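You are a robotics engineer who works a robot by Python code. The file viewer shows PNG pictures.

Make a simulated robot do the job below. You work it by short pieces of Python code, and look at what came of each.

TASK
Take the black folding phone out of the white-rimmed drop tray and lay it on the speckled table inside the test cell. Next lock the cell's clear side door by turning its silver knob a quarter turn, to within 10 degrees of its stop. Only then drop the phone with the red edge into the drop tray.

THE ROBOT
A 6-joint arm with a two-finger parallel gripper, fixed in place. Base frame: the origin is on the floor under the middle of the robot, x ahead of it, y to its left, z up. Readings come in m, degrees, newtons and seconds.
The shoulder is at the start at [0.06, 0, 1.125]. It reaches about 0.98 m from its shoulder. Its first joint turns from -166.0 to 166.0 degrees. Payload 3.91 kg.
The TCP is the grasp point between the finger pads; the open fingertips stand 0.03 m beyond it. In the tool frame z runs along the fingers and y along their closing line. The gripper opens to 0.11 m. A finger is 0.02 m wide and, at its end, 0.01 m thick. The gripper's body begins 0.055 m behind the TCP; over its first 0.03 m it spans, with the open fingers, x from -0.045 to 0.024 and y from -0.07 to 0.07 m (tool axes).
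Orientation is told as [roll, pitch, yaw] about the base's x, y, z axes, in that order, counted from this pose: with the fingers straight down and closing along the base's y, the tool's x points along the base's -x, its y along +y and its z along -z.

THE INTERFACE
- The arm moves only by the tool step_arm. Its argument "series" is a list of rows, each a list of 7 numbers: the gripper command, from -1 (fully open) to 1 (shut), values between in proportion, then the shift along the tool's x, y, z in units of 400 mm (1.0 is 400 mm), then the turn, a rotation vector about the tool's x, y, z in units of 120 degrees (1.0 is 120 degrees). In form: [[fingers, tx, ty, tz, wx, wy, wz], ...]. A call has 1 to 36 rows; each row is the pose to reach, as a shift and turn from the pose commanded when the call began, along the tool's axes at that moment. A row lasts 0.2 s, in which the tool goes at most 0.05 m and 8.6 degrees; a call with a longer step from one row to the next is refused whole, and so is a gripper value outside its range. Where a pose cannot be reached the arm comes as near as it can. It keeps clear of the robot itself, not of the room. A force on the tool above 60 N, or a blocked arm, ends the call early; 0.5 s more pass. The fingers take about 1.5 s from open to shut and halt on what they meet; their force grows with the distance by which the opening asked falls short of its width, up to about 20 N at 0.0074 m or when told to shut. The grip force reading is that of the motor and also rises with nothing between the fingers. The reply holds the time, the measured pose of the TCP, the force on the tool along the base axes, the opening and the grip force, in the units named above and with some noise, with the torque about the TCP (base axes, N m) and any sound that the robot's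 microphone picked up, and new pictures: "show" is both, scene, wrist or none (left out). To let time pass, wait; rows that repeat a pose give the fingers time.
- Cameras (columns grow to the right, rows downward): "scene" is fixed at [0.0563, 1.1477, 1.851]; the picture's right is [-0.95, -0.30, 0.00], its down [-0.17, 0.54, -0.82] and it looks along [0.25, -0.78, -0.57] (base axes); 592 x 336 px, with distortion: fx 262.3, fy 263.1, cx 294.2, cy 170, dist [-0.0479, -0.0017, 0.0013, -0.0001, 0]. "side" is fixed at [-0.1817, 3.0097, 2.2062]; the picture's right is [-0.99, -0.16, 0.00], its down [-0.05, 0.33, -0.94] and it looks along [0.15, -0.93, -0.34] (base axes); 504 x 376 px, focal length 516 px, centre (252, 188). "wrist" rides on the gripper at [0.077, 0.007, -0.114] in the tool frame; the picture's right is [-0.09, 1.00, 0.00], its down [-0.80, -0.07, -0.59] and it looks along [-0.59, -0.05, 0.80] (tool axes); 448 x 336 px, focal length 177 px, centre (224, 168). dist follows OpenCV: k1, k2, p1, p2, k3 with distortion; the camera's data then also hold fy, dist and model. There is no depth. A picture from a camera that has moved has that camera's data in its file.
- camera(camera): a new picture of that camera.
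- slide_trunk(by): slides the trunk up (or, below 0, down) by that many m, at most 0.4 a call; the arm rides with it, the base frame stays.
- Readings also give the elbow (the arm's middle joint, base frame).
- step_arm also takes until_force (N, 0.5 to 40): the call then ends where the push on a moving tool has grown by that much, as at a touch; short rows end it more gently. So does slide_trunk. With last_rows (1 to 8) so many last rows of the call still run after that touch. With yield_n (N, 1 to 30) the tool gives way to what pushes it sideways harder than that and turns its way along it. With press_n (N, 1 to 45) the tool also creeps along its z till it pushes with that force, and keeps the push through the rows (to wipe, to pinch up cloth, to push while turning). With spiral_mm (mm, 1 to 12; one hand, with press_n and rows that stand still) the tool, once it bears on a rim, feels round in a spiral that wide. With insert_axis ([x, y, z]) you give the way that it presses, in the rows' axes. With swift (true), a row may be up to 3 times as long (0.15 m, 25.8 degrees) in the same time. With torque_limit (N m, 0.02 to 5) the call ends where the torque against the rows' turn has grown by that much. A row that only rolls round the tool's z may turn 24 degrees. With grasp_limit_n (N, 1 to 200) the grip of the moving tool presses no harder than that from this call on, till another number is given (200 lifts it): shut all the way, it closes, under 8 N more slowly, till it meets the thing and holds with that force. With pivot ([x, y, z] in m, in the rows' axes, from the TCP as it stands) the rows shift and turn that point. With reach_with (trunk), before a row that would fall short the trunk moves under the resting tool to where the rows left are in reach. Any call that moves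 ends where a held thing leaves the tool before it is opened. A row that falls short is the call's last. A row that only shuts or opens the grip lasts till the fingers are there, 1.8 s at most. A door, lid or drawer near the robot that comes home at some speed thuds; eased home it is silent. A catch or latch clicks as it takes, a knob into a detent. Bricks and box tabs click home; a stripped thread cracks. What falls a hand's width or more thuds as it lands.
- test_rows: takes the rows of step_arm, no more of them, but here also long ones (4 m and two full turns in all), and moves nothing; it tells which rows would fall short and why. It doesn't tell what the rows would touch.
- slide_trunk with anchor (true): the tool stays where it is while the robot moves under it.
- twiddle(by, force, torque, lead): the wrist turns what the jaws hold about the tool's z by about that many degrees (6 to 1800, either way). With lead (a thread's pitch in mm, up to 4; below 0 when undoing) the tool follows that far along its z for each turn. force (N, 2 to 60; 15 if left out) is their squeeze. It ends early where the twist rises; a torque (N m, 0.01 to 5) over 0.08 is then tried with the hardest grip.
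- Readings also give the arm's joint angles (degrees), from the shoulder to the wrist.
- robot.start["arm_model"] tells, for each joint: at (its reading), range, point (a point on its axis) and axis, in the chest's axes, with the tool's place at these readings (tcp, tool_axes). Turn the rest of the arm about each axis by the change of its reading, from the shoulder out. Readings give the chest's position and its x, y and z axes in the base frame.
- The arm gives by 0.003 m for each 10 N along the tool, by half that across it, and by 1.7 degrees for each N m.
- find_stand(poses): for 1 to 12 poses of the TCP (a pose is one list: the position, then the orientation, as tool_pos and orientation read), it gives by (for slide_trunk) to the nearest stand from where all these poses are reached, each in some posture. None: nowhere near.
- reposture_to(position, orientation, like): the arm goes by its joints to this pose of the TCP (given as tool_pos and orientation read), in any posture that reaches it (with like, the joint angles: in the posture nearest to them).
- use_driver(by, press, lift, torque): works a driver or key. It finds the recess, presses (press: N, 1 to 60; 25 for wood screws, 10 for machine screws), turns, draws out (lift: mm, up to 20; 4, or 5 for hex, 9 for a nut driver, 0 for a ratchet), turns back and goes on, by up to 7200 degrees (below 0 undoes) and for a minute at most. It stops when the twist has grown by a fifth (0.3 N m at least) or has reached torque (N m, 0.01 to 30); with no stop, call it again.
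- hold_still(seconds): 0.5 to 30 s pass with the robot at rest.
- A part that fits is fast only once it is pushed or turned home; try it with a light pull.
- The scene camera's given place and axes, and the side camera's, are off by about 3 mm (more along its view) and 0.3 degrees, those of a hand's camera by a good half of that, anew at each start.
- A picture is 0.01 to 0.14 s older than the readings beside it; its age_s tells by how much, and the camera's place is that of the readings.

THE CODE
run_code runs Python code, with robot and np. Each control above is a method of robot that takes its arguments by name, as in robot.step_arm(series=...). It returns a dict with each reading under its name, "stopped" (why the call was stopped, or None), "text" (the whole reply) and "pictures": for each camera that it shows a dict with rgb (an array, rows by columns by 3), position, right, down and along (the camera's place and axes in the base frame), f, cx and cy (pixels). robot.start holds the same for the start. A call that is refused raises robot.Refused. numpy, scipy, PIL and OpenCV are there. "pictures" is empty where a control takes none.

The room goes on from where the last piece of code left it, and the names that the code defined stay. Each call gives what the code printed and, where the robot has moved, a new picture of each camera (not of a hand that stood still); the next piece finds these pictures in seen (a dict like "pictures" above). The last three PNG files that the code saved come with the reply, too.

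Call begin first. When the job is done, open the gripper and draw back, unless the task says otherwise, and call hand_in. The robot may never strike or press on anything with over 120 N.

Request:
begin()

```text
The code runs in /workdir/runs/start0.
t: 0.0
tool_pos: [0.332, -0.1156, 1.5089]
orientation: [0.0, -0.1, -0.1]
ft_force: [-0.2, -1.0, 0.1]
torque: [0.02, -0.03, 0.02]
opening: 0.11
grip_force: 0.0
joint angles: [22.9, -9.1, 0.0, 74.8, 0.0, 114.4, -22.9]
elbow: [0.0362, 0.0097, 1.5242]
trunk travel left (down, up): [-0.55, 0.06]
chest position: [-0.0001, 0.0006, 1.1256]
chest axes: [[1.0, -0.0002, 0.0], [0.0002, 1.0, 0.0], [0.0, 0.0, 1.0]]
at 0 s; pictures: scene, wrist, side
```

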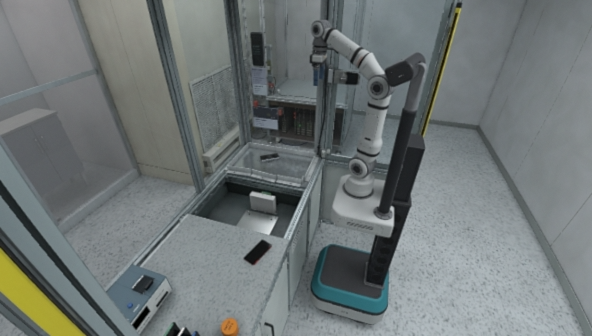

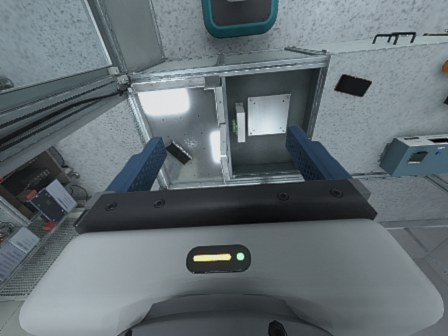

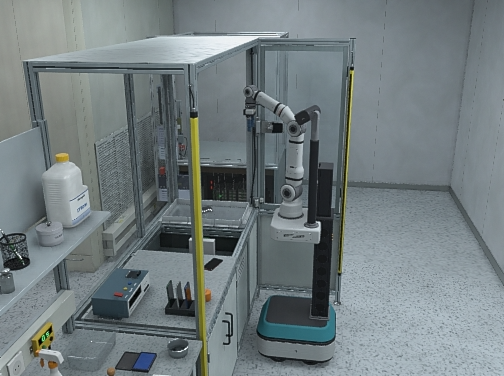

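```python
from PIL import Image
import cv2, json
print(robot.start.keys())
print(robot.start['arm_model'])
for k,p in robot.start['pictures'].items():
    print(k,{a:b for a,b in p.items() if a!='rgb'})
def sv(p,name,s=3,box=None):
    im=Image.fromarray(p['rgb'] if isinstance(p,dict) else p)
    if box: im=im.crop(box)
    im=im.resize((int(im.width*s),int(im.height*s)),Image.BICUBIC); im.save(name)
P=robot.start['pictures']
sv(P['scene'],'a.png',5,(160,0,440,280))
sv(P['wrist'],'b.png',3)
sv(P['side'],'c.png',5,(100,20,380,330))
```

```text
dict_keys(['stopped', 'text', 't', 'tool_pos', 'orientation', 'ft_force', 'torque', 'opening', 'grip_force', 'joint angles', 'elbow', 'trunk travel left (down, up)', 'chest position', 'chest axes', 'pictures', 'arm_model'])
{'at': [22.9, -9.15, 0.0, 74.8, 0.0, 114.35, -22.87], 'range': [[-164.0, 164.0], [-84.0, 118.0], [0.0, 0.0], [2.0, 147.0], [-164.0, 164.0], [-115.0, 115.0], [-172.0, 172.0]], 'point': [[0.06, 0.0, -0.1598], [0.06, 0.0, 0.0002], [0.0424, 0.0074, 0.1186], [0.0358, 0.0102, 0.4011], [0.1208, -0.0257, 0.4843], [0.332, -0.1149, 0.5881], [0.332, -0.1149, 0.5181]], 'axis': [[0.0, 0.0, -1.0], [0.3892, 0.9212, 0.0], [0.0, 0.0, 0.0], [0.3892, 0.9212, 0.0], [0.8392, -0.3546, 0.4123], [0.3891, 0.9212, 0.0001], [0.0, 0.0001, -1.0]], 'slides': [False, False, False, False, False, False, False], 'tcp': [0.3319, -0.1149, 0.3831], 'tool_axes': [[-1.0, 0.0005, 0.0], [0.0005, 1.0, 0.0001], [0.0, 0.0001, -1.0]]}
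scene {'position': array([0.0563, 1.1477, 1.851 ]), 'right': array([-0.9525, -0.3044,  0.    ]), 'down': array([-0.1735,  0.5428, -0.8218]), 'along': array([ 0.2501, -0.7828, -0.5698]), 'f': 262.3, 'cx': 294.2, 'cy': 170.0, 'fy': 263.1, 'dist': array([-0.0479, -0.0017,  0.0013, -0.0001,  0.    ]), 'model': 'radial', 'age_s': 0.014}
wrist {'position': array([ 0.2545, -0.1084,  1.6232]), 'right': array([ 8.910e-02,  9.961e-01, -2.000e-04]), 'down': array([ 0.801 , -0.0715,  0.5944]), 'along': array([ 0.592 , -0.0532, -0.8041]), 'f': 176.7, 'cx': 224.0, 'cy': 168.0, 'age_s': 0.026}
side {'position': array([-0.1817,  3.0097,  2.2062]), 'right': array([-0.9876, -0.1572,  0.    ]), 'down': array([-0.0529,  0.3324, -0.9417]), 'along': array([ 0.1481, -0.93  , -0.3366]), 'f': 516.5, 'cx': 252.0, 'cy': 188.0, 'age_s': 0.043}
at 0 s; pictures: a.png, b.png, c.png
```

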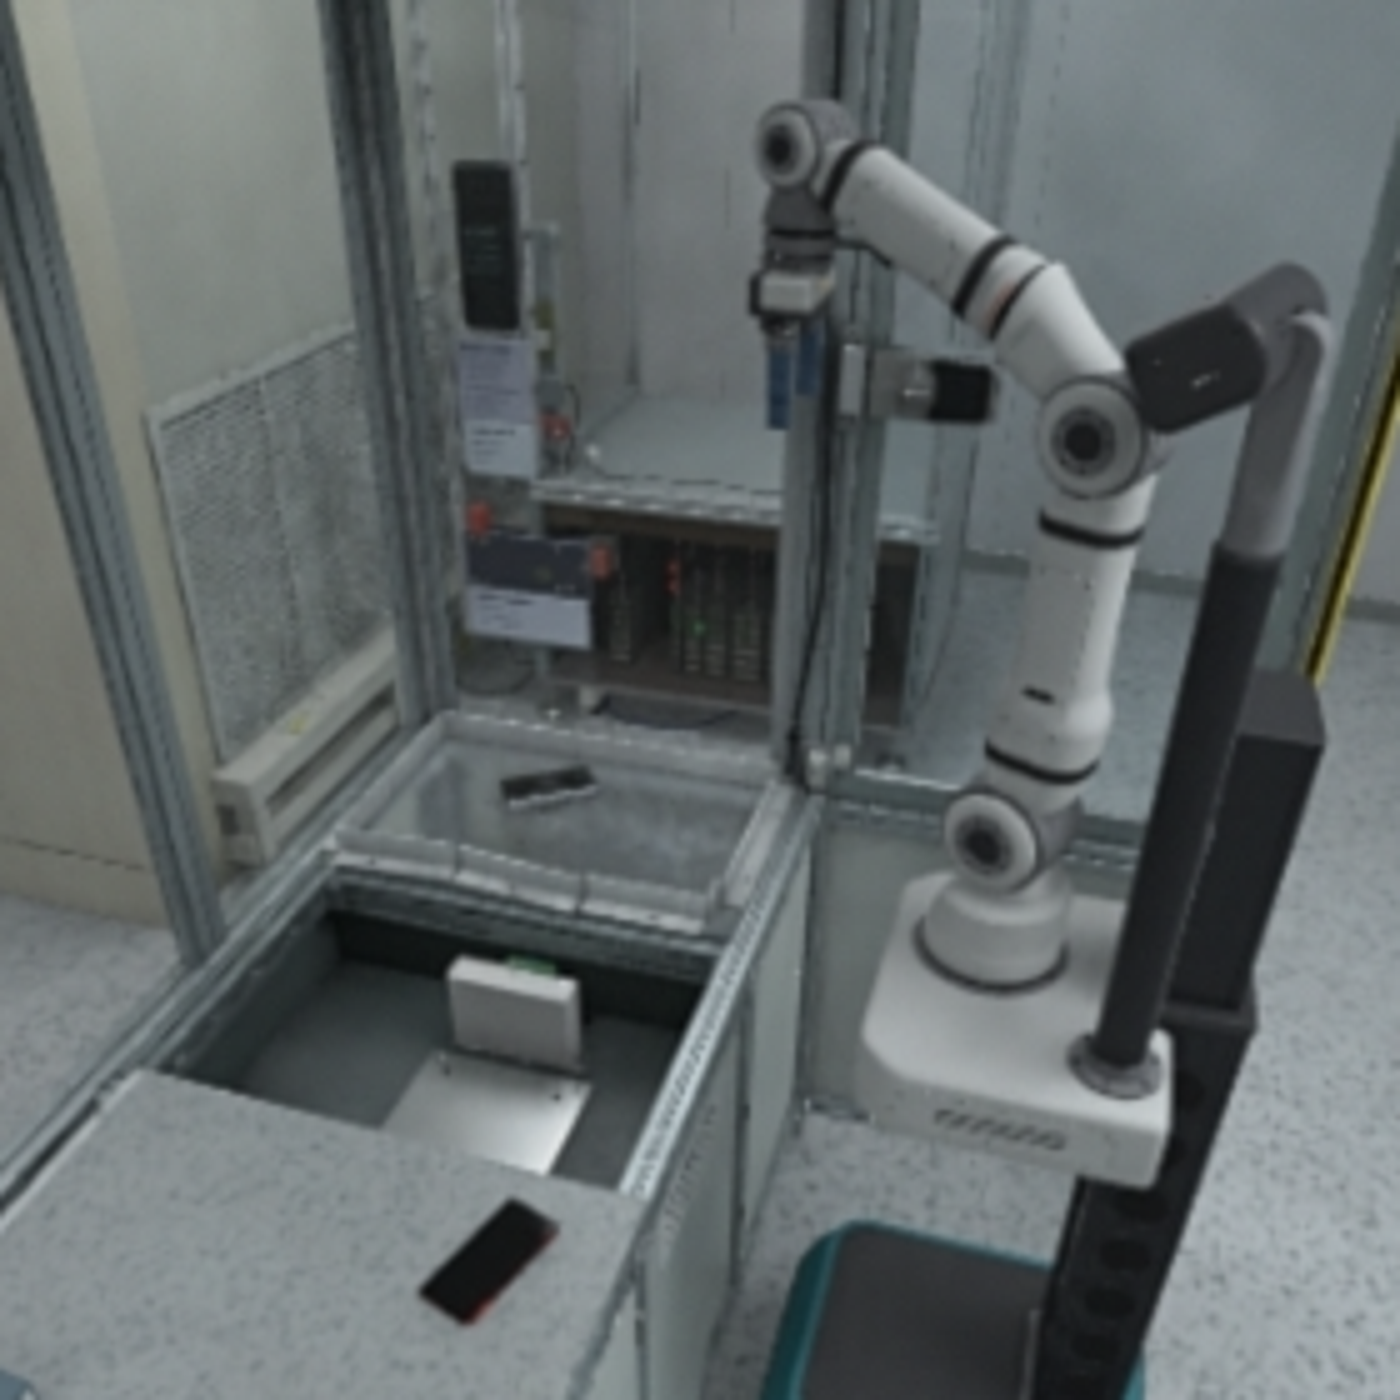

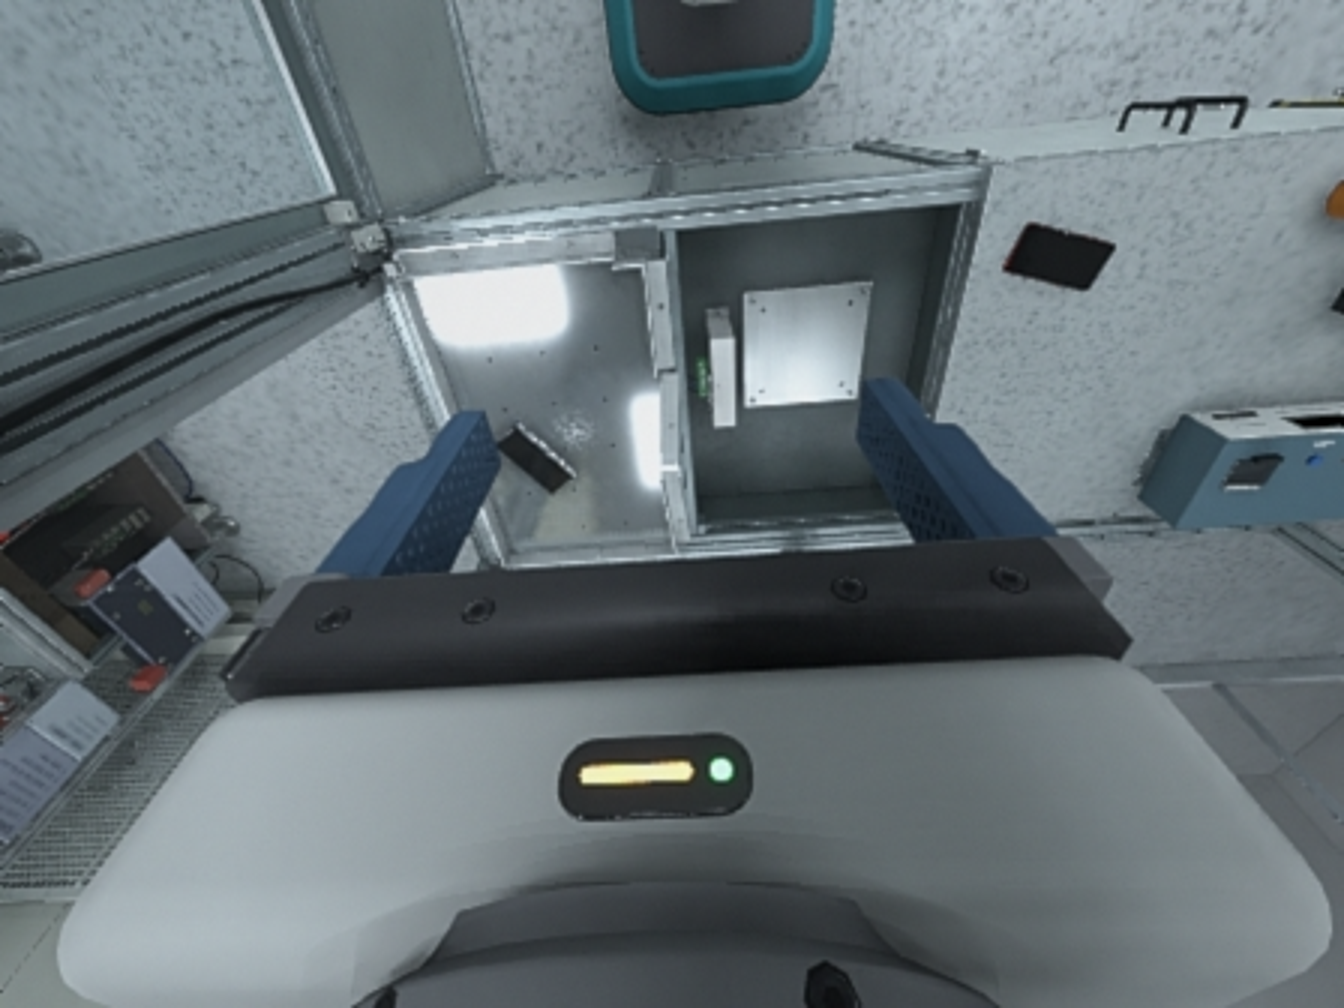

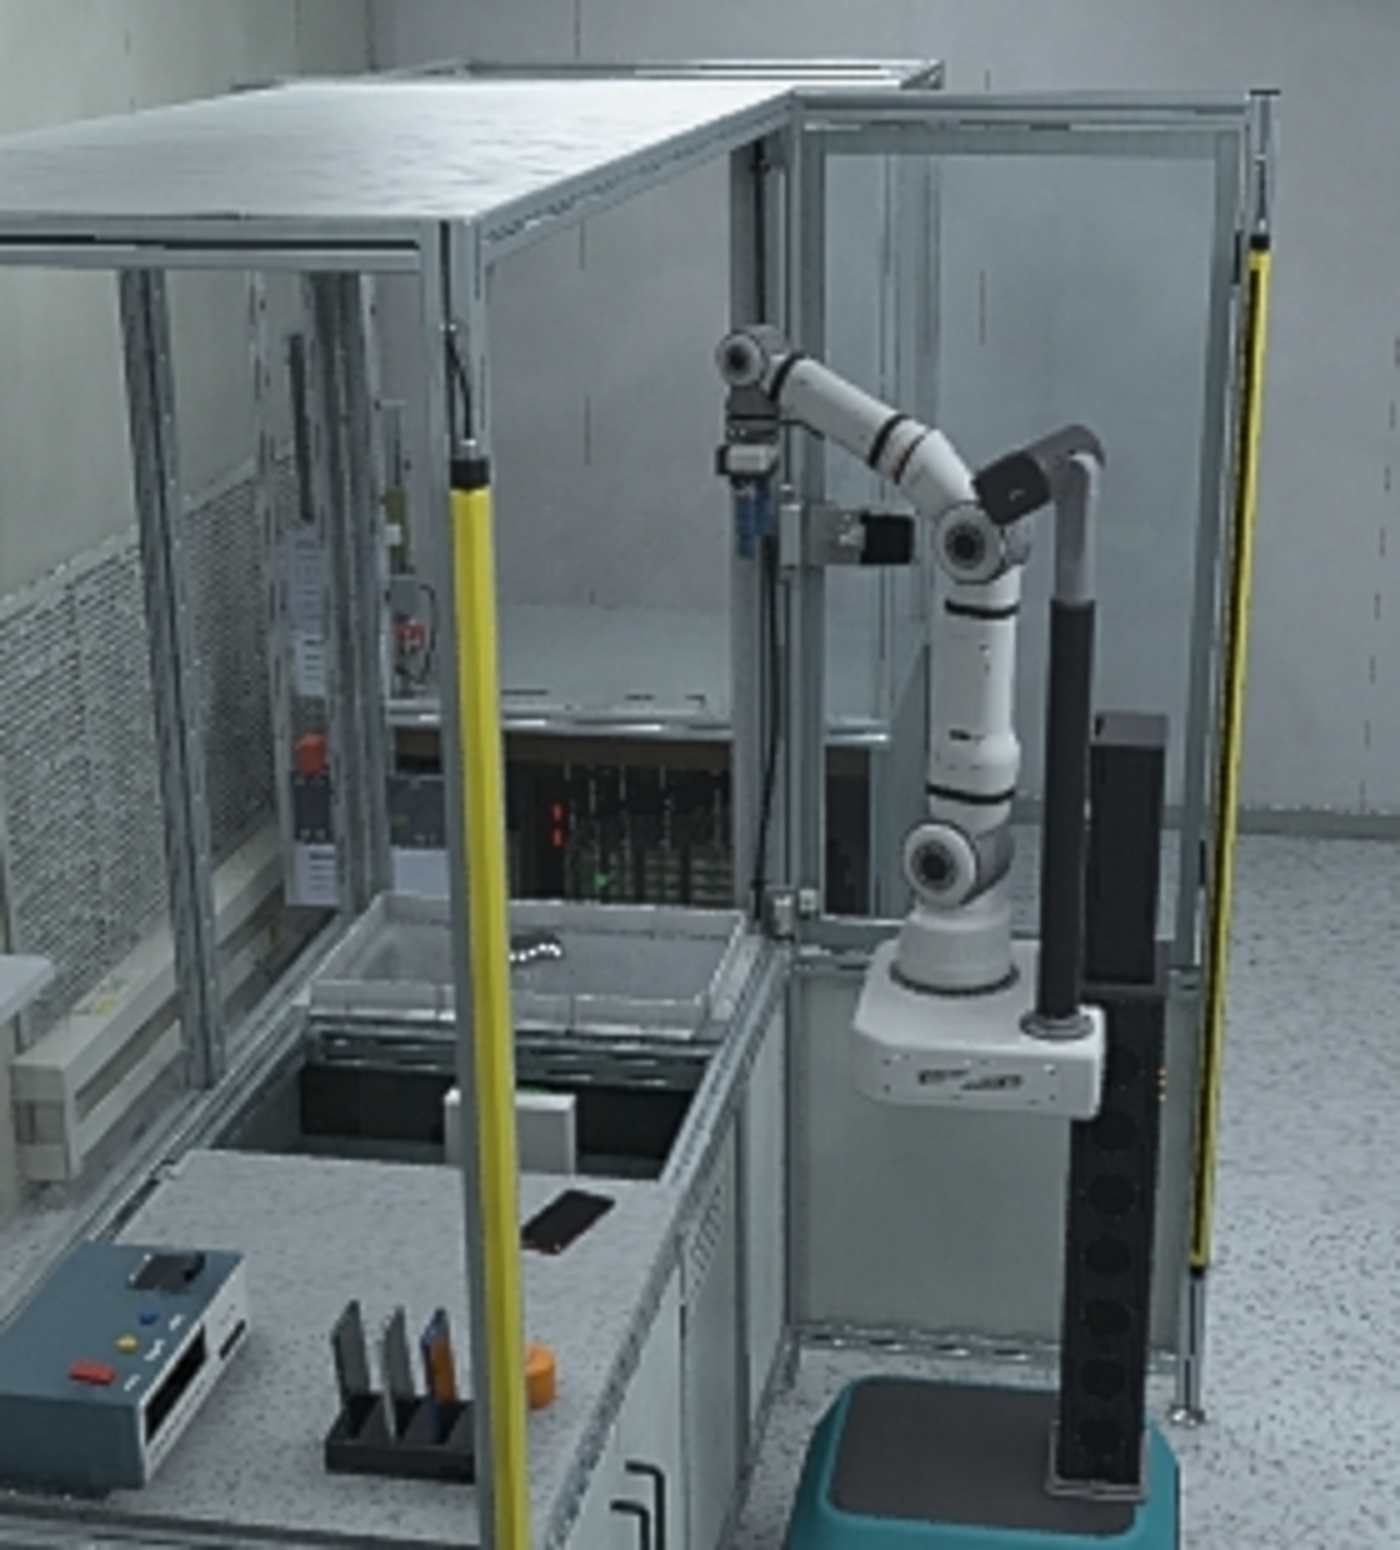

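```python
from scipy.spatial.transform import Rotation as Rot
np.set_printoptions(precision=4,suppress=True)
def ray(p,u,v):
    fy=p.get('fy',p['f'])
    if 'dist' in p:
        K=np.array([[p['f'],0,p['cx']],[0,fy,p['cy']],[0,0,1.]])
        x,y=cv2.undistortPoints(np.array([[[u,v]]],float),K,np.array(p['dist'],float))[0,0]
    else: x,y=(u-p['cx'])/p['f'],(v-p['cy'])/fy
    d=np.array(p['along'])+x*np.array(p['right'])+y*np.array(p['down'])
    return np.array(p['position']),d/np.linalg.norm(d)
def proj(p,X):
    d=np.array(X,float)-p['position']; z=d@p['along']; x=d@p['right']/z; y=d@p['down']/z
    if 'dist' in p:
        k1,k2,p1,p2,k3=p['dist']; r=x*x+y*y; g=1+k1*r+k2*r*r+k3*r**3
        x,y=x*g+2*p1*x*y+p2*(r+2*x*x), y*g+p1*(r+2*y*y)+2*p2*x*y
    return np.array([p['cx']+p['f']*x,p['cy']+p.get('fy',p['f'])*y])
def tri(*obs):
    A=np.zeros((3,3));b=np.zeros(3);rs=[]
    for p,u,v in obs:
        o,d=ray(p,u,v);M=np.eye(3)-np.outer(d,d);A+=M;b+=M@o;rs.append((o,M))
    X=np.linalg.solve(A,b)
    return X,np.array([np.linalg.norm(M@(X-o)) for o,M in rs])
def onp(p,u,v,val,ax=2):
    o,d=ray(p,u,v);return o+d*(val-o[ax])/d[ax]
S,W,D=P['scene'],P['wrist'],P['side']
s=lambda u,v:(S,160+u/5-.5,v/5-.5)
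w=lambda u,v:(W,u/3-.5,v/3-.5)
d=lambda u,v:(D,100+u/5-.5,20+v/5-.5)
print('black',tri(s(548,785),w(537,458),d(535,950)))
print('red',tri(s(488,1260),w(1060,256),d(565,1220)))
print('red corners',tri(s(513,1197),w(1003,268)),tri(s(558,1228),w(1028,223)),tri(s(470,1325),w(1115,245)),tri(s(419,1293),w(1088,290)))
print('knob',tri(s(912,392),d(850,535)),tri(s(912,392),d(850,535),w(10,250)))
print('tray',tri(s(445,712),d(388,893)),tri(s(780,765),d(745,912),w(392,265)),tri(s(335,828),d(310,982),w(675,545)),tri(s(705,915),d(700,1000)))
print('table',tri(s(640,1195),w(990,165),d(665,1182)),tri(s(143,1070),d(185,1152)))
print('doorpost',tri(s(810,795),d(790,950)))
print('roof',onp(*d(795,95),0.3,0),onp(*d(795,95),-0.45,1))
```

```text
black (array([ 0.7248, -0.3964,  0.8006]), array([0.0245, 0.0062, 0.0302]))
red (array([0.4674, 0.4264, 0.8017]), array([0.0096, 0.0011, 0.0089]))
red corners (array([0.4785, 0.348 , 0.8081]), array([0.0042, 0.0042])) (array([0.4222, 0.3678, 0.8049]), array([0.0037, 0.0037])) (array([0.4598, 0.4975, 0.8055]), array([0.0019, 0.0019])) (array([0.5193, 0.4815, 0.807 ]), array([0.0025, 0.0025]))
knob (array([ 0.2704, -0.5478,  1.3891]), array([0.0109, 0.0109])) (array([ 0.2511, -0.3212,  1.4446]), array([0.0078, 0.0202, 0.0194]))
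tray (array([ 0.959 , -0.5025,  0.8317]), array([0.0132, 0.0132])) (array([ 0.4052, -0.5173,  0.8254]), array([0.0171, 0.0063, 0.0158])) (array([ 0.9642, -0.1679,  0.8175]), array([0.018 , 0.0041, 0.014 ])) (array([ 0.4055, -0.0993,  0.8559]), array([0.0082, 0.0082]))
table (array([0.3587, 0.302 , 0.795 ]), array([0.0075, 0.0128, 0.009 ])) (array([0.9758, 0.2882, 0.7787]), array([0.0045, 0.0045]))
doorpost (array([ 0.372 , -0.6197,  0.723 ]), array([0.0185, 0.0185]))
roof [ 0.3    -0.2707  2.0019] [ 0.3263 -0.45    1.9908]
at 0 s; pictures: none, as the robot has not moved
```

```python
R0=np.diag([-1.,1,-1])
def RPY(o): return Rot.from_euler('xyz',o,degrees=True).as_matrix()@R0
def toRPY(R): return Rot.from_matrix(R@R0.T).as_euler('xyz',degrees=True)
class St: pass
st=St(); st.r=robot.start; st.g=-1.0
st.p=np.array(robot.start['tool_pos']); st.R=RPY(robot.start['orientation'])
def upd(r):
    st.r=r; st.p=np.array(r['tool_pos']); st.R=RPY(r['orientation']); return r
def brief(r):
    print('t',r['t'],'pos',r['tool_pos'],'ori',r['orientation'],'F',r['ft_force'],'T',r['torque'],'open',r['opening'],'gf',r['grip_force'],'\n  q',r['joint angles'],'elbow',r['elbow'],'stop',r['stopped'])
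    for l in r['text'].split('\n'):
        if not any(l.startswith(k) for k in ['t:','tool_pos','orientation','ft_force','torque:','opening','grip_force','joint angles','elbow','trunk travel','chest']): print('  >',l)
def rows_to(p,R,g=None,step=0.035,ang=6.,nmin=1,ease=True):
    g=st.g if g is None else g
    dp=st.R.T@(np.array(p,float)-st.p); rv=Rot.from_matrix(st.R.T@R).as_rotvec(degrees=True)
    n=max(nmin,int(np.ceil(max(np.linalg.norm(dp)/step,np.linalg.norm(rv)/ang))))
    fr=np.arange(1,n+1)/n
    if ease and n>=3 and n<=34:
        wts=np.array([0.5]+[1]*(n-1)+[0.5]); fr=np.cumsum(wts)/wts.sum()
    return [[float(g)]+list(dp*f/0.4)+list(rv*f/120) for f in fr]
def go(p=None,R=None,g=None,step=0.035,ang=6.,hold=0,test=True,quiet=False,**kw):
    p=st.p if p is None else np.array(p,float); R=st.R if R is None else (RPY(R) if np.shape(R)==(3,) else R)
    rows=rows_to(p,R,g,step,ang); rows+= [rows[-1]]*hold
    assert len(rows)<=36,len(rows)
    if test:
        t=robot.test_rows(series=rows)
        txt=t['text']
        if 'short' in txt and not 'no row' in txt.lower(): print('TEST:',txt); return None
    if g is not None: st.g=g
    r=upd(robot.step_arm(series=rows,**kw))
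    if not quiet: brief(r)
    return r
def cam(n='wrist'):
    return robot.camera(camera=n)['pictures'][n]
print(robot.test_rows(series=rows_to([0.52,-0.25,1.25],RPY([0,0,0]))))
print(robot.find_stand(poses=[[0.72,-0.38,0.82,0,0,0]]))
```

```text
{'stopped': None, 'text': 'every row is in reach', 'every row is in reach': '', 'pictures': {}}
{'stopped': None, 'text': 'by: None', 'by': None, 'pictures': {}}
at 0 s; pictures: scene, wrist, side
```

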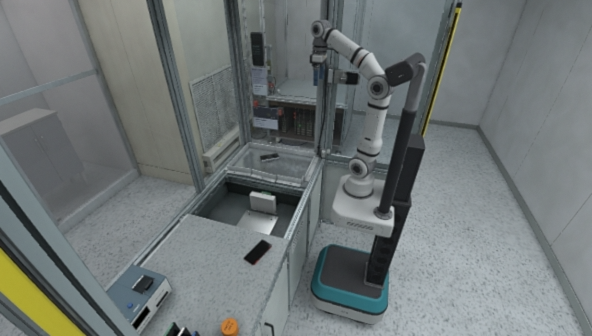

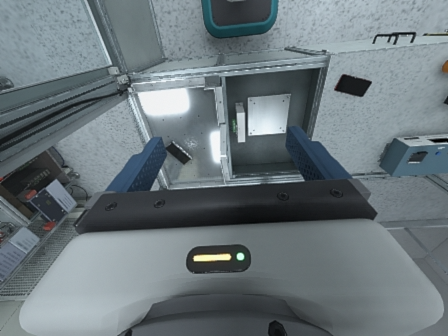

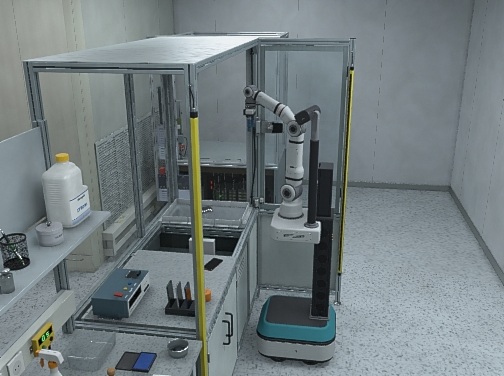

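```python
def go(p=None,R=None,g=None,step=0.035,ang=6.,hold=0,test=True,quiet=False,**kw):
    p=st.p if p is None else np.array(p,float); R=st.R if R is None else (RPY(R) if np.shape(R)==(3,) else R)
    rows=rows_to(p,R,g,step,ang); rows+= [rows[-1]]*hold
    assert len(rows)<=36,len(rows)
    if test:
        txt=robot.test_rows(series=rows)['text']
        if 'every row is in reach' not in txt: raise RuntimeError('TEST: '+txt)
    if g is not None: st.g=g
    r=upd(robot.step_arm(series=rows,**kw))
    if not quiet: brief(r)
    return r
go([0.52,-0.22,1.25],[0,0,0])
W1=cam(); sv(W1,'a.png',3)
```

```text
t 2.8 pos [0.5205, -0.2194, 1.2487] ori [0.0, -0.1, -0.1] F [0.6, 0.3, 0.8] T [0.02, -0.01, 0.02] open 0.11 gf 0.0 
  q [25.4, 15.3, 0.0, 87.8, 0.0, 76.9, -25.4] elbow [0.185, -0.0611, 1.4994] stop None
  > joints allow a turn about the tool's z of: [190.0, -140.0]
at 3 s; pictures: scene, wrist, side, a.png
```

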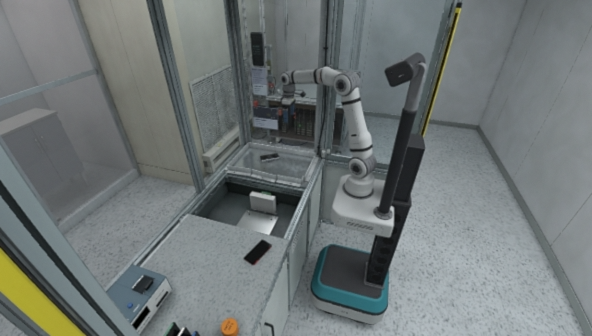

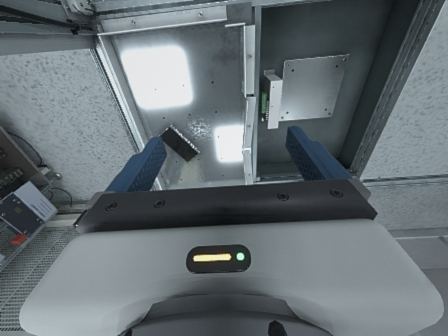

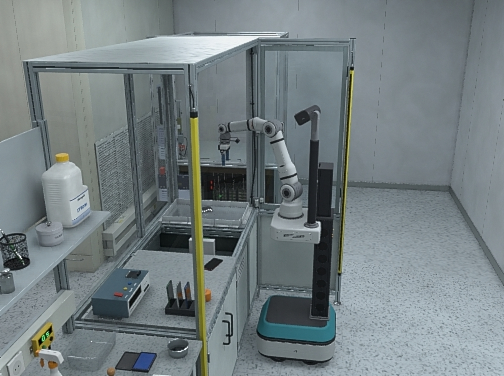

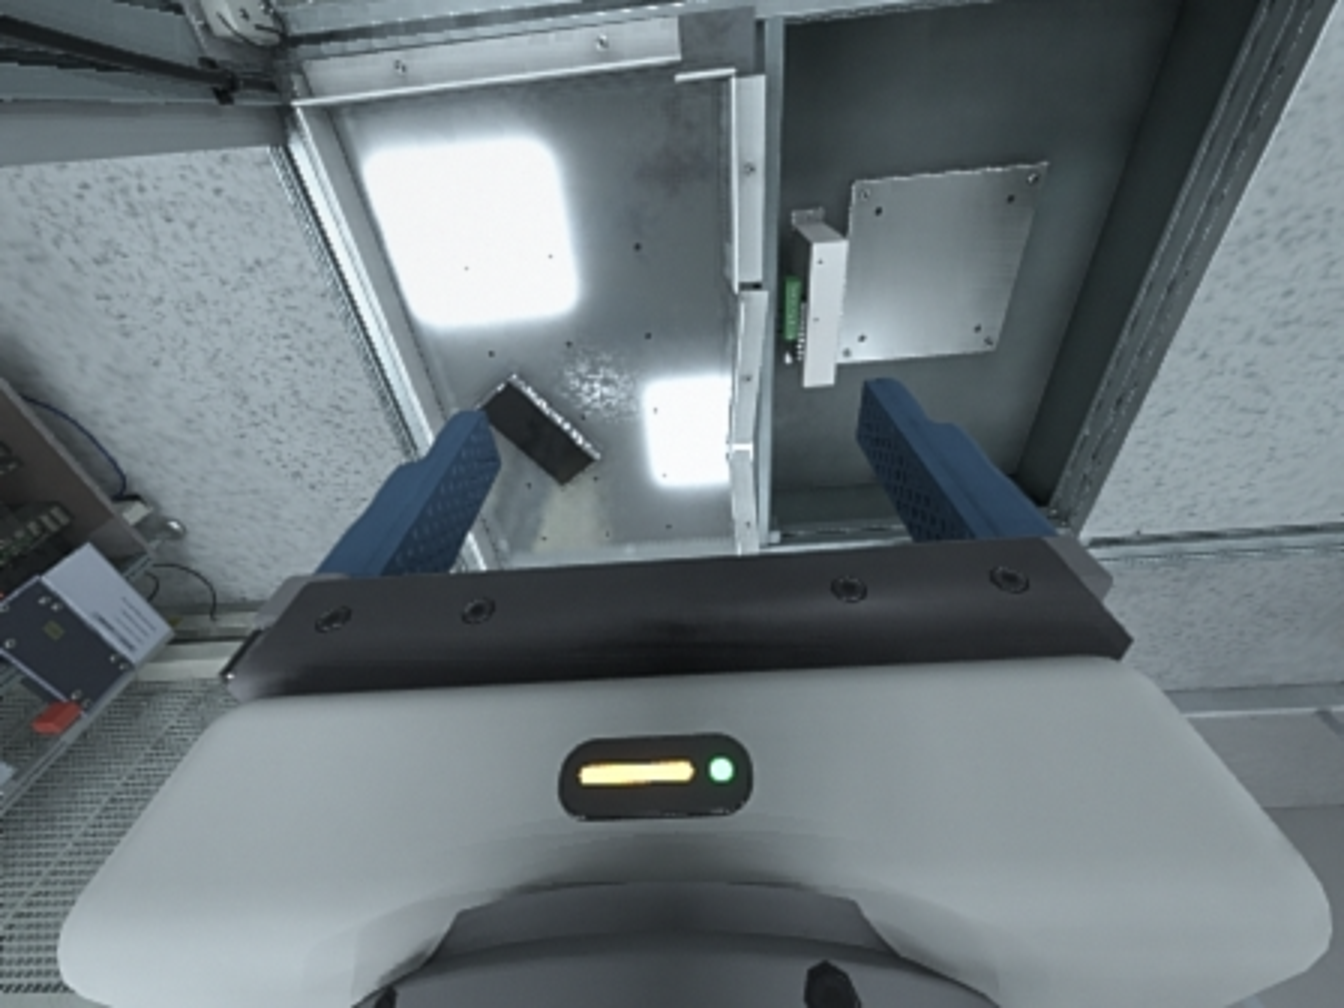

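```python
w1=lambda u,v:(W1,u/3-.5,v/3-.5)
for a,b in [((521,423),(513,375)),((577,474),(601,457)),((553,494),(563,486))]:
    print(tri(w(*a),w1(*b)))
go([0.62,-0.32,1.03],[0,0,0])
W2=cam(); sv(W2,'a.png',3)
```

```text
(array([ 0.6696, -0.4184,  0.7807]), array([0.0011, 0.0011]))
(array([ 0.7762, -0.3342,  0.7973]), array([0.002, 0.002]))
(array([ 0.8361, -0.3995,  0.7672]), array([0.0007, 0.0007]))
t 5.0 pos [0.6199, -0.3193, 1.0304] ori [0.0, -0.1, -0.1] F [-0.4, -0.2, 0.4] T [-0.02, 0.01, 0.01] open 0.11 gf 0.0 
  q [29.7, 43.9, 0.0, 75.9, 0.0, 60.2, -29.7] elbow [0.3223, -0.1496, 1.3853] stop None
  > joints allow a turn about the tool's z of: [200.0, -140.0]
at 5 s; pictures: scene, wrist, side, a.png
```

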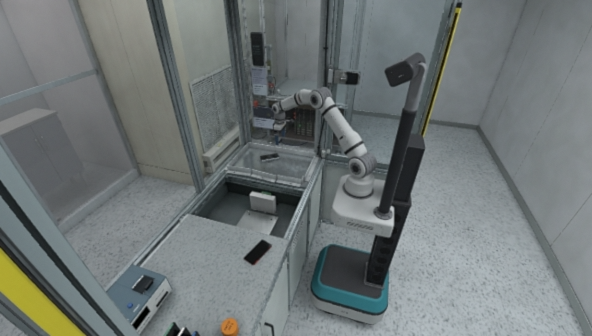

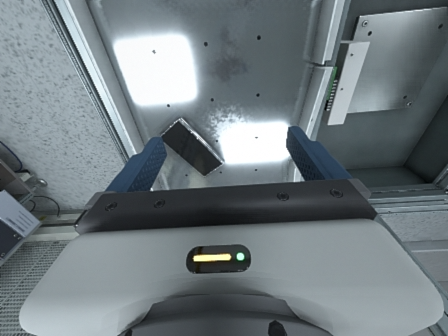

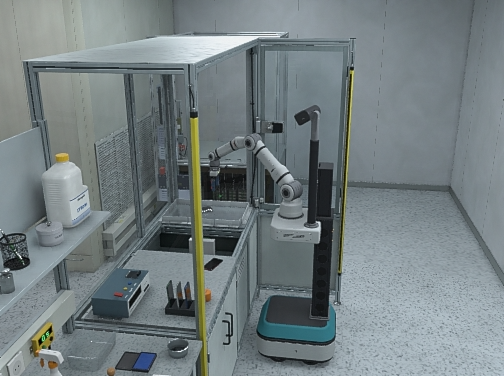

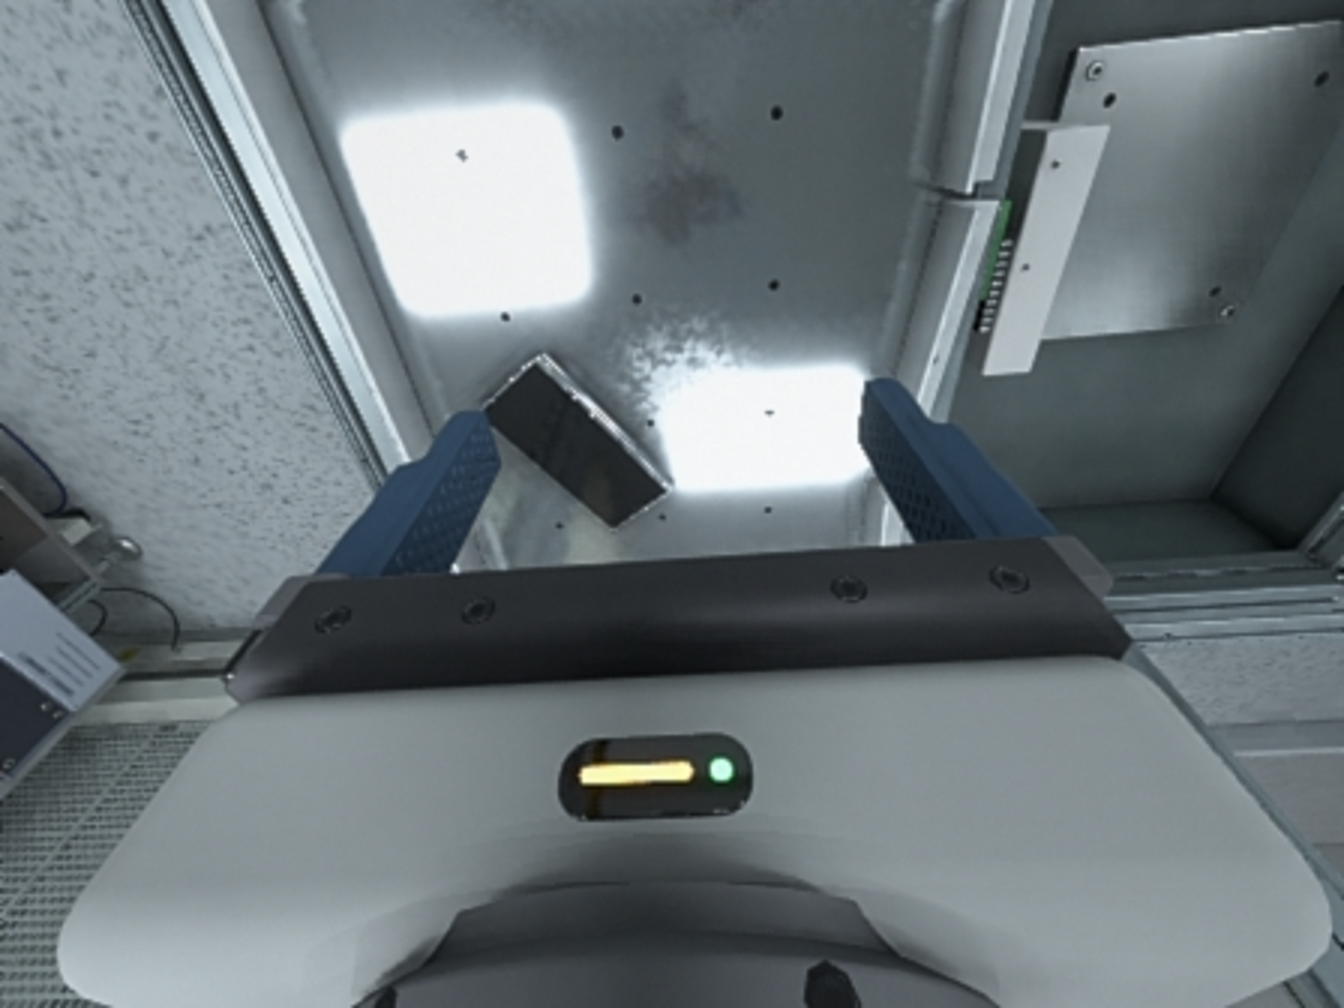

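```python
w2=lambda u,v:(W2,u/3-.5,v/3-.5)
for a,b,c in [((521,423),(513,375),(543,353)),((577,474),(601,457),(674,487)),((553,494),(563,486),(616,529))]:
    print(tri(w(*a),w1(*b),w2(*c)))
print('holes')
for b,c in [((466,268),(462,155)),((550,256),(617,131)),((637,246),(776,113)),((492,353),(505,317)),((569,344),(637,299)),((648,336),(773,285)),((655,410),(769,412)),((668,526),(768,510))]:
    print(tri(w1(*b),w2(*c)))
sv(W2,'a.png',10,(145,100,245,190))
```

```text
(array([ 0.6699, -0.4176,  0.7812]), array([0.0007, 0.0017, 0.0015]))
(array([ 0.7707, -0.3319,  0.809 ]), array([0.0033, 0.0012, 0.0029]))
(array([ 0.7949, -0.3793,  0.8291]), array([0.0013, 0.001 , 0.0003]))
holes
(array([ 0.552 , -0.4359,  0.7814]), array([0.0004, 0.0004]))
(array([ 0.5479, -0.3455,  0.7881]), array([0.0012, 0.0012]))
(array([ 0.5473, -0.2578,  0.7856]), array([0.0013, 0.0013]))
(array([ 0.6509, -0.4455,  0.755 ]), array([0.0005, 0.0005]))
(array([ 0.6375, -0.3453,  0.7888]), array([0.0007, 0.0007]))
(array([ 0.636 , -0.2577,  0.7903]), array([0.0008, 0.0008]))
(array([ 0.721 , -0.2594,  0.7982]), array([0.001, 0.001]))
(array([ 0.8225, -0.2586,  0.8363]), array([0.0325, 0.0325]))
at 5 s; pictures: a.png
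```

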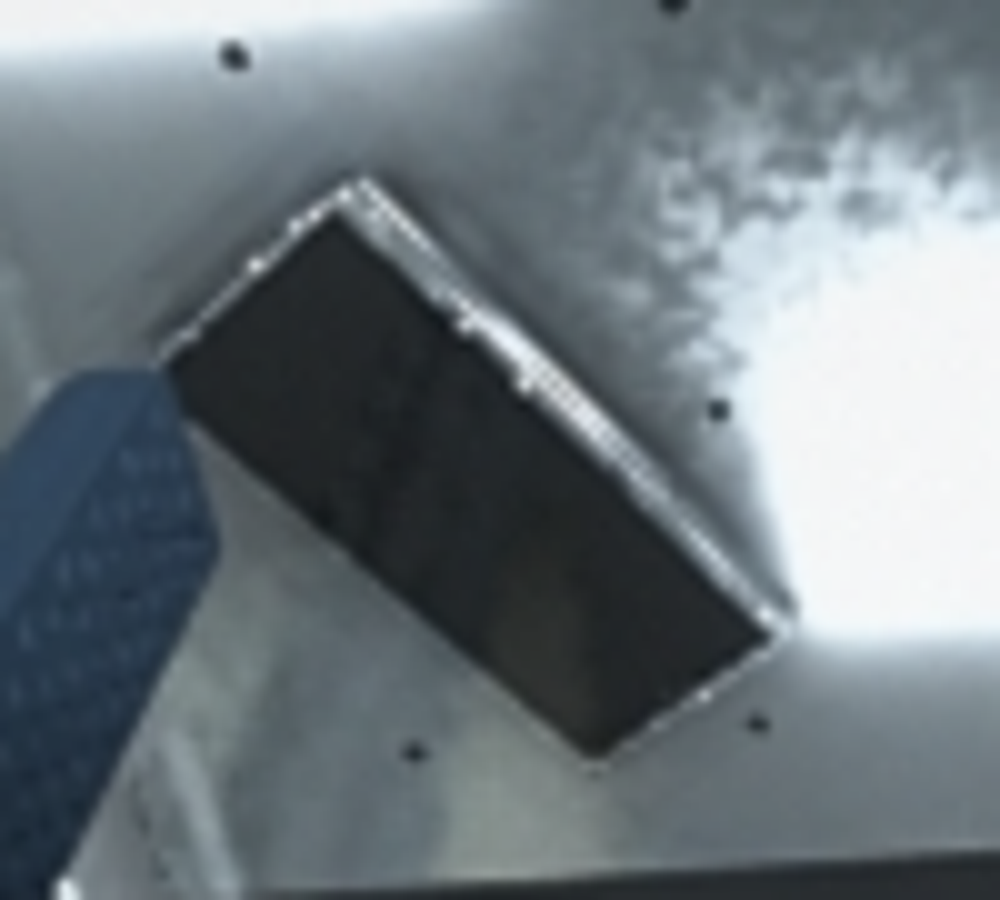

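```python
go([0.70,-0.22,0.99],[0,0,-25])
W3=cam(); sv(W3,'a.png',3)
go([0.65,-0.38,0.98],[0,0,20])
W4=cam(); sv(W4,'b.png',3)
```

```text
t 6.8 pos [0.6986, -0.2196, 0.9884] ori [-0.3, 0.5, -24.7] F [0.9, 0.5, 0.1] T [0.02, -0.01, 0.01] open 0.11 gf 0.1 
  q [18.9, 51.5, 0.0, 68.3, -0.3, 60.6, 5.9] elbow [0.3768, -0.1106, 1.3473] stop None
  > joints allow a turn about the tool's z of: [160.0, -170.0]
t 8.9 pos [0.6509, -0.3799, 0.9794] ori [0.2, -0.6, 19.9] F [0.3, -0.4, -0.7] T [-0.02, 0.0, 0.01] open 0.11 gf 0.1 
  q [32.9, 56.2, 0.0, 60.1, 0.6, 63.4, -53.1] elbow [0.3577, -0.1886, 1.3159] stop None
  > joints allow a turn about the tool's z of: [220.0, -120.0]
at 9 s; pictures: scene, wrist, side, a.png, b.png
```

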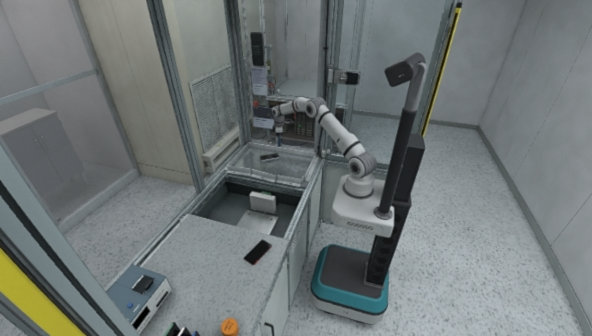

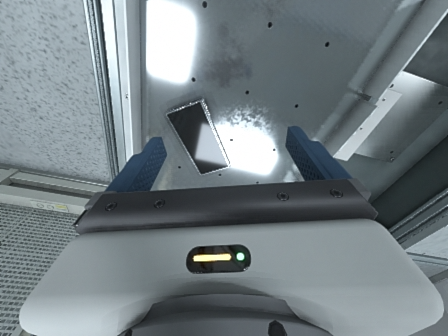

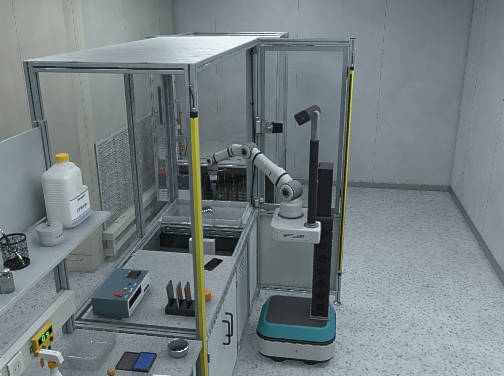

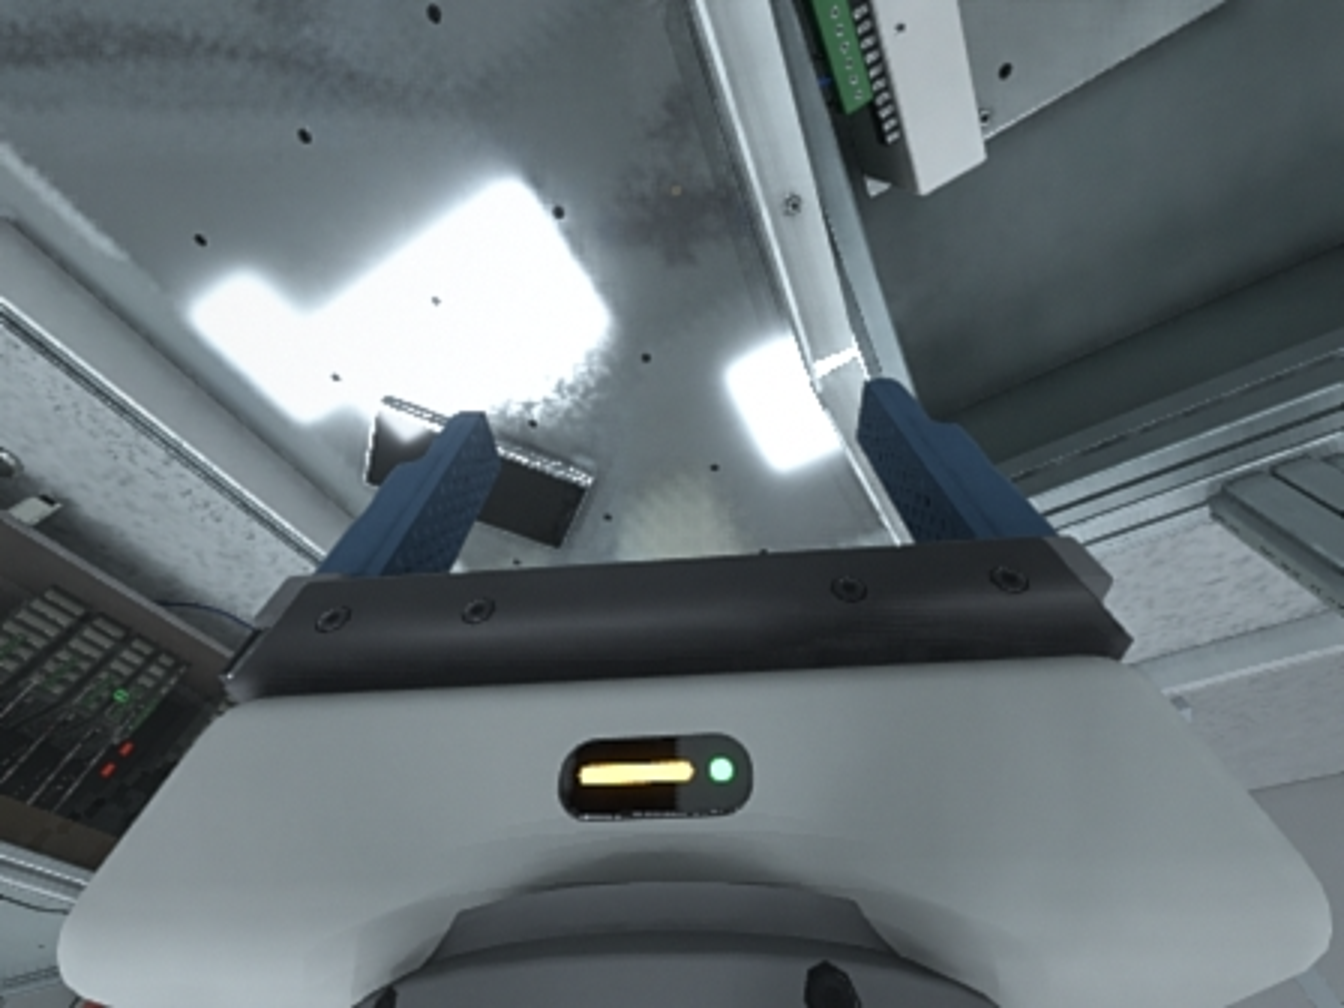

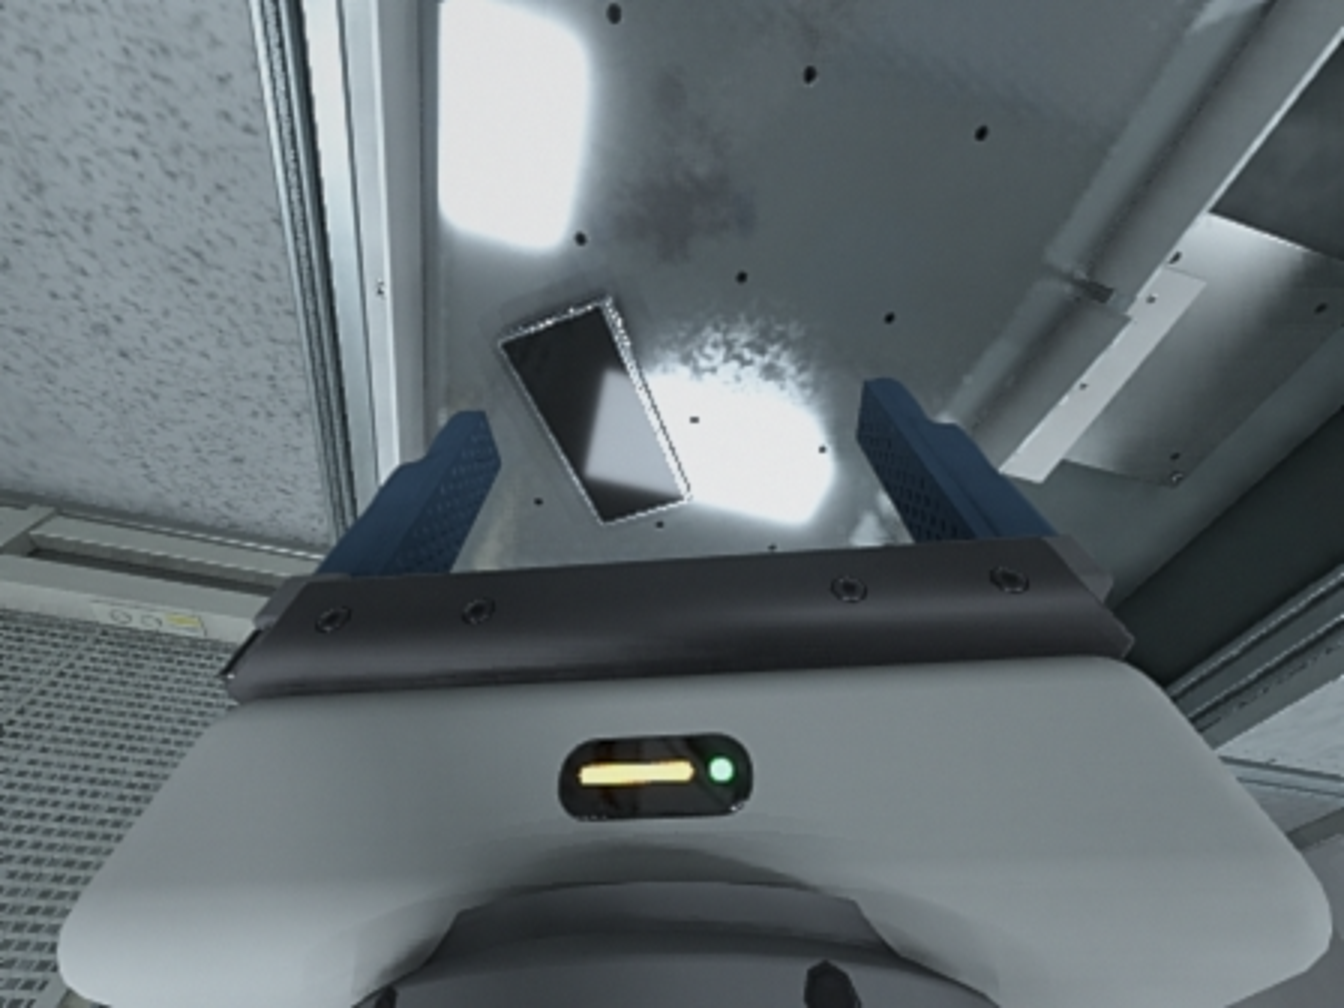

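```python
w3=lambda u,v:(W3,u/3-.5,v/3-.5)
w4=lambda u,v:(W4,u/3-.5,v/3-.5)
print('holes')
for b,c,e in [((505,317),(200,240),(580,239)),((637,299),(305,136),(741,277)),((773,285),(433,13),(889,318)),((651,423),(436,300),(694,420)),((769,412),(559,212),(822,449))]:
    print(tri(w2(*b),w3(*c),w4(*e)))
print('alt')
for b,c,e in [((505,317),(336,377),(580,239)),((637,299),(436,300),(741,277)),((773,285),(559,212),(889,318)),((651,423),(532,424),(694,420)),((769,412),(646,358),(822,449)),((662,517),(608,517),(660,524))]:
    print(tri(w2(*b),w3(*c),w4(*e)))
print('phone top')
C=[]
for b,c,e in [((537,361),(381,406),(602,305)),((670,490),(588,487),(689,497)),((614,529),(560,548),(604,523)),((483,409),(366,481),(500,345))]:
    X,e_=tri(w2(*b),w3(*c),w4(*e));C.append(X);print(X,e_)
C=np.array(C);print(C.mean(0),[np.linalg.norm(C[i]-C[i-1]) for i in range(4)])
a=(C[1]-C[0]+C[2]-C[3]);print(np.degrees(np.arctan2(a[1],a[0])))
sv(W4,'a.png',10,(150,85,250,185));sv(W3,'b.png',10,(110,110,210,190))
```

```text
holes
(array([ 0.6029, -0.4011,  0.8723]), array([0.0158, 0.0432, 0.0298]))
(array([ 0.6023, -0.3351,  0.8623]), array([0.0162, 0.0441, 0.0307]))
(array([ 0.6027, -0.2654,  0.8621]), array([0.0153, 0.0435, 0.0308]))
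(array([ 0.6698, -0.3371,  0.8636]), array([0.0176, 0.0431, 0.0293]))
(array([ 0.6712, -0.2671,  0.8603]), array([0.0172, 0.0443, 0.0304]))
alt
(array([ 0.6409, -0.4328,  0.7901]), array([0.0007, 0.0004, 0.0003]))
(array([ 0.6376, -0.345 ,  0.7887]), array([0.0006, 0.0001, 0.0005]))
(array([ 0.6367, -0.2565,  0.7891]), array([0.0008, 0.0004, 0.0005]))
(array([ 0.7267, -0.346 ,  0.791 ]), array([0.0004, 0.0002, 0.0005]))
(array([ 0.7259, -0.2577,  0.7903]), array([0.0006, 0.0003, 0.0006]))
(array([ 0.8163, -0.3464,  0.7899]), array([0.0007, 0.0002, 0.0007]))
phone top
[ 0.6677 -0.4153  0.8014] [0.0012 0.0007 0.0006]
[ 0.7785 -0.3358  0.8045] [0.0011 0.001  0.002 ]
[ 0.8151 -0.3868  0.8031] [0.0007 0.0002 0.0007]
[ 0.7013 -0.4648  0.803 ] [0.0027 0.0008 0.002 ]
[ 0.7406 -0.4007  0.803 ] [np.float64(0.059775989122717754), np.float64(0.13641341708765095), np.float64(0.06271854283486819), np.float64(0.13800218499869557)]
35.02652910995576
at 9 s; pictures: a.png, b.png
```

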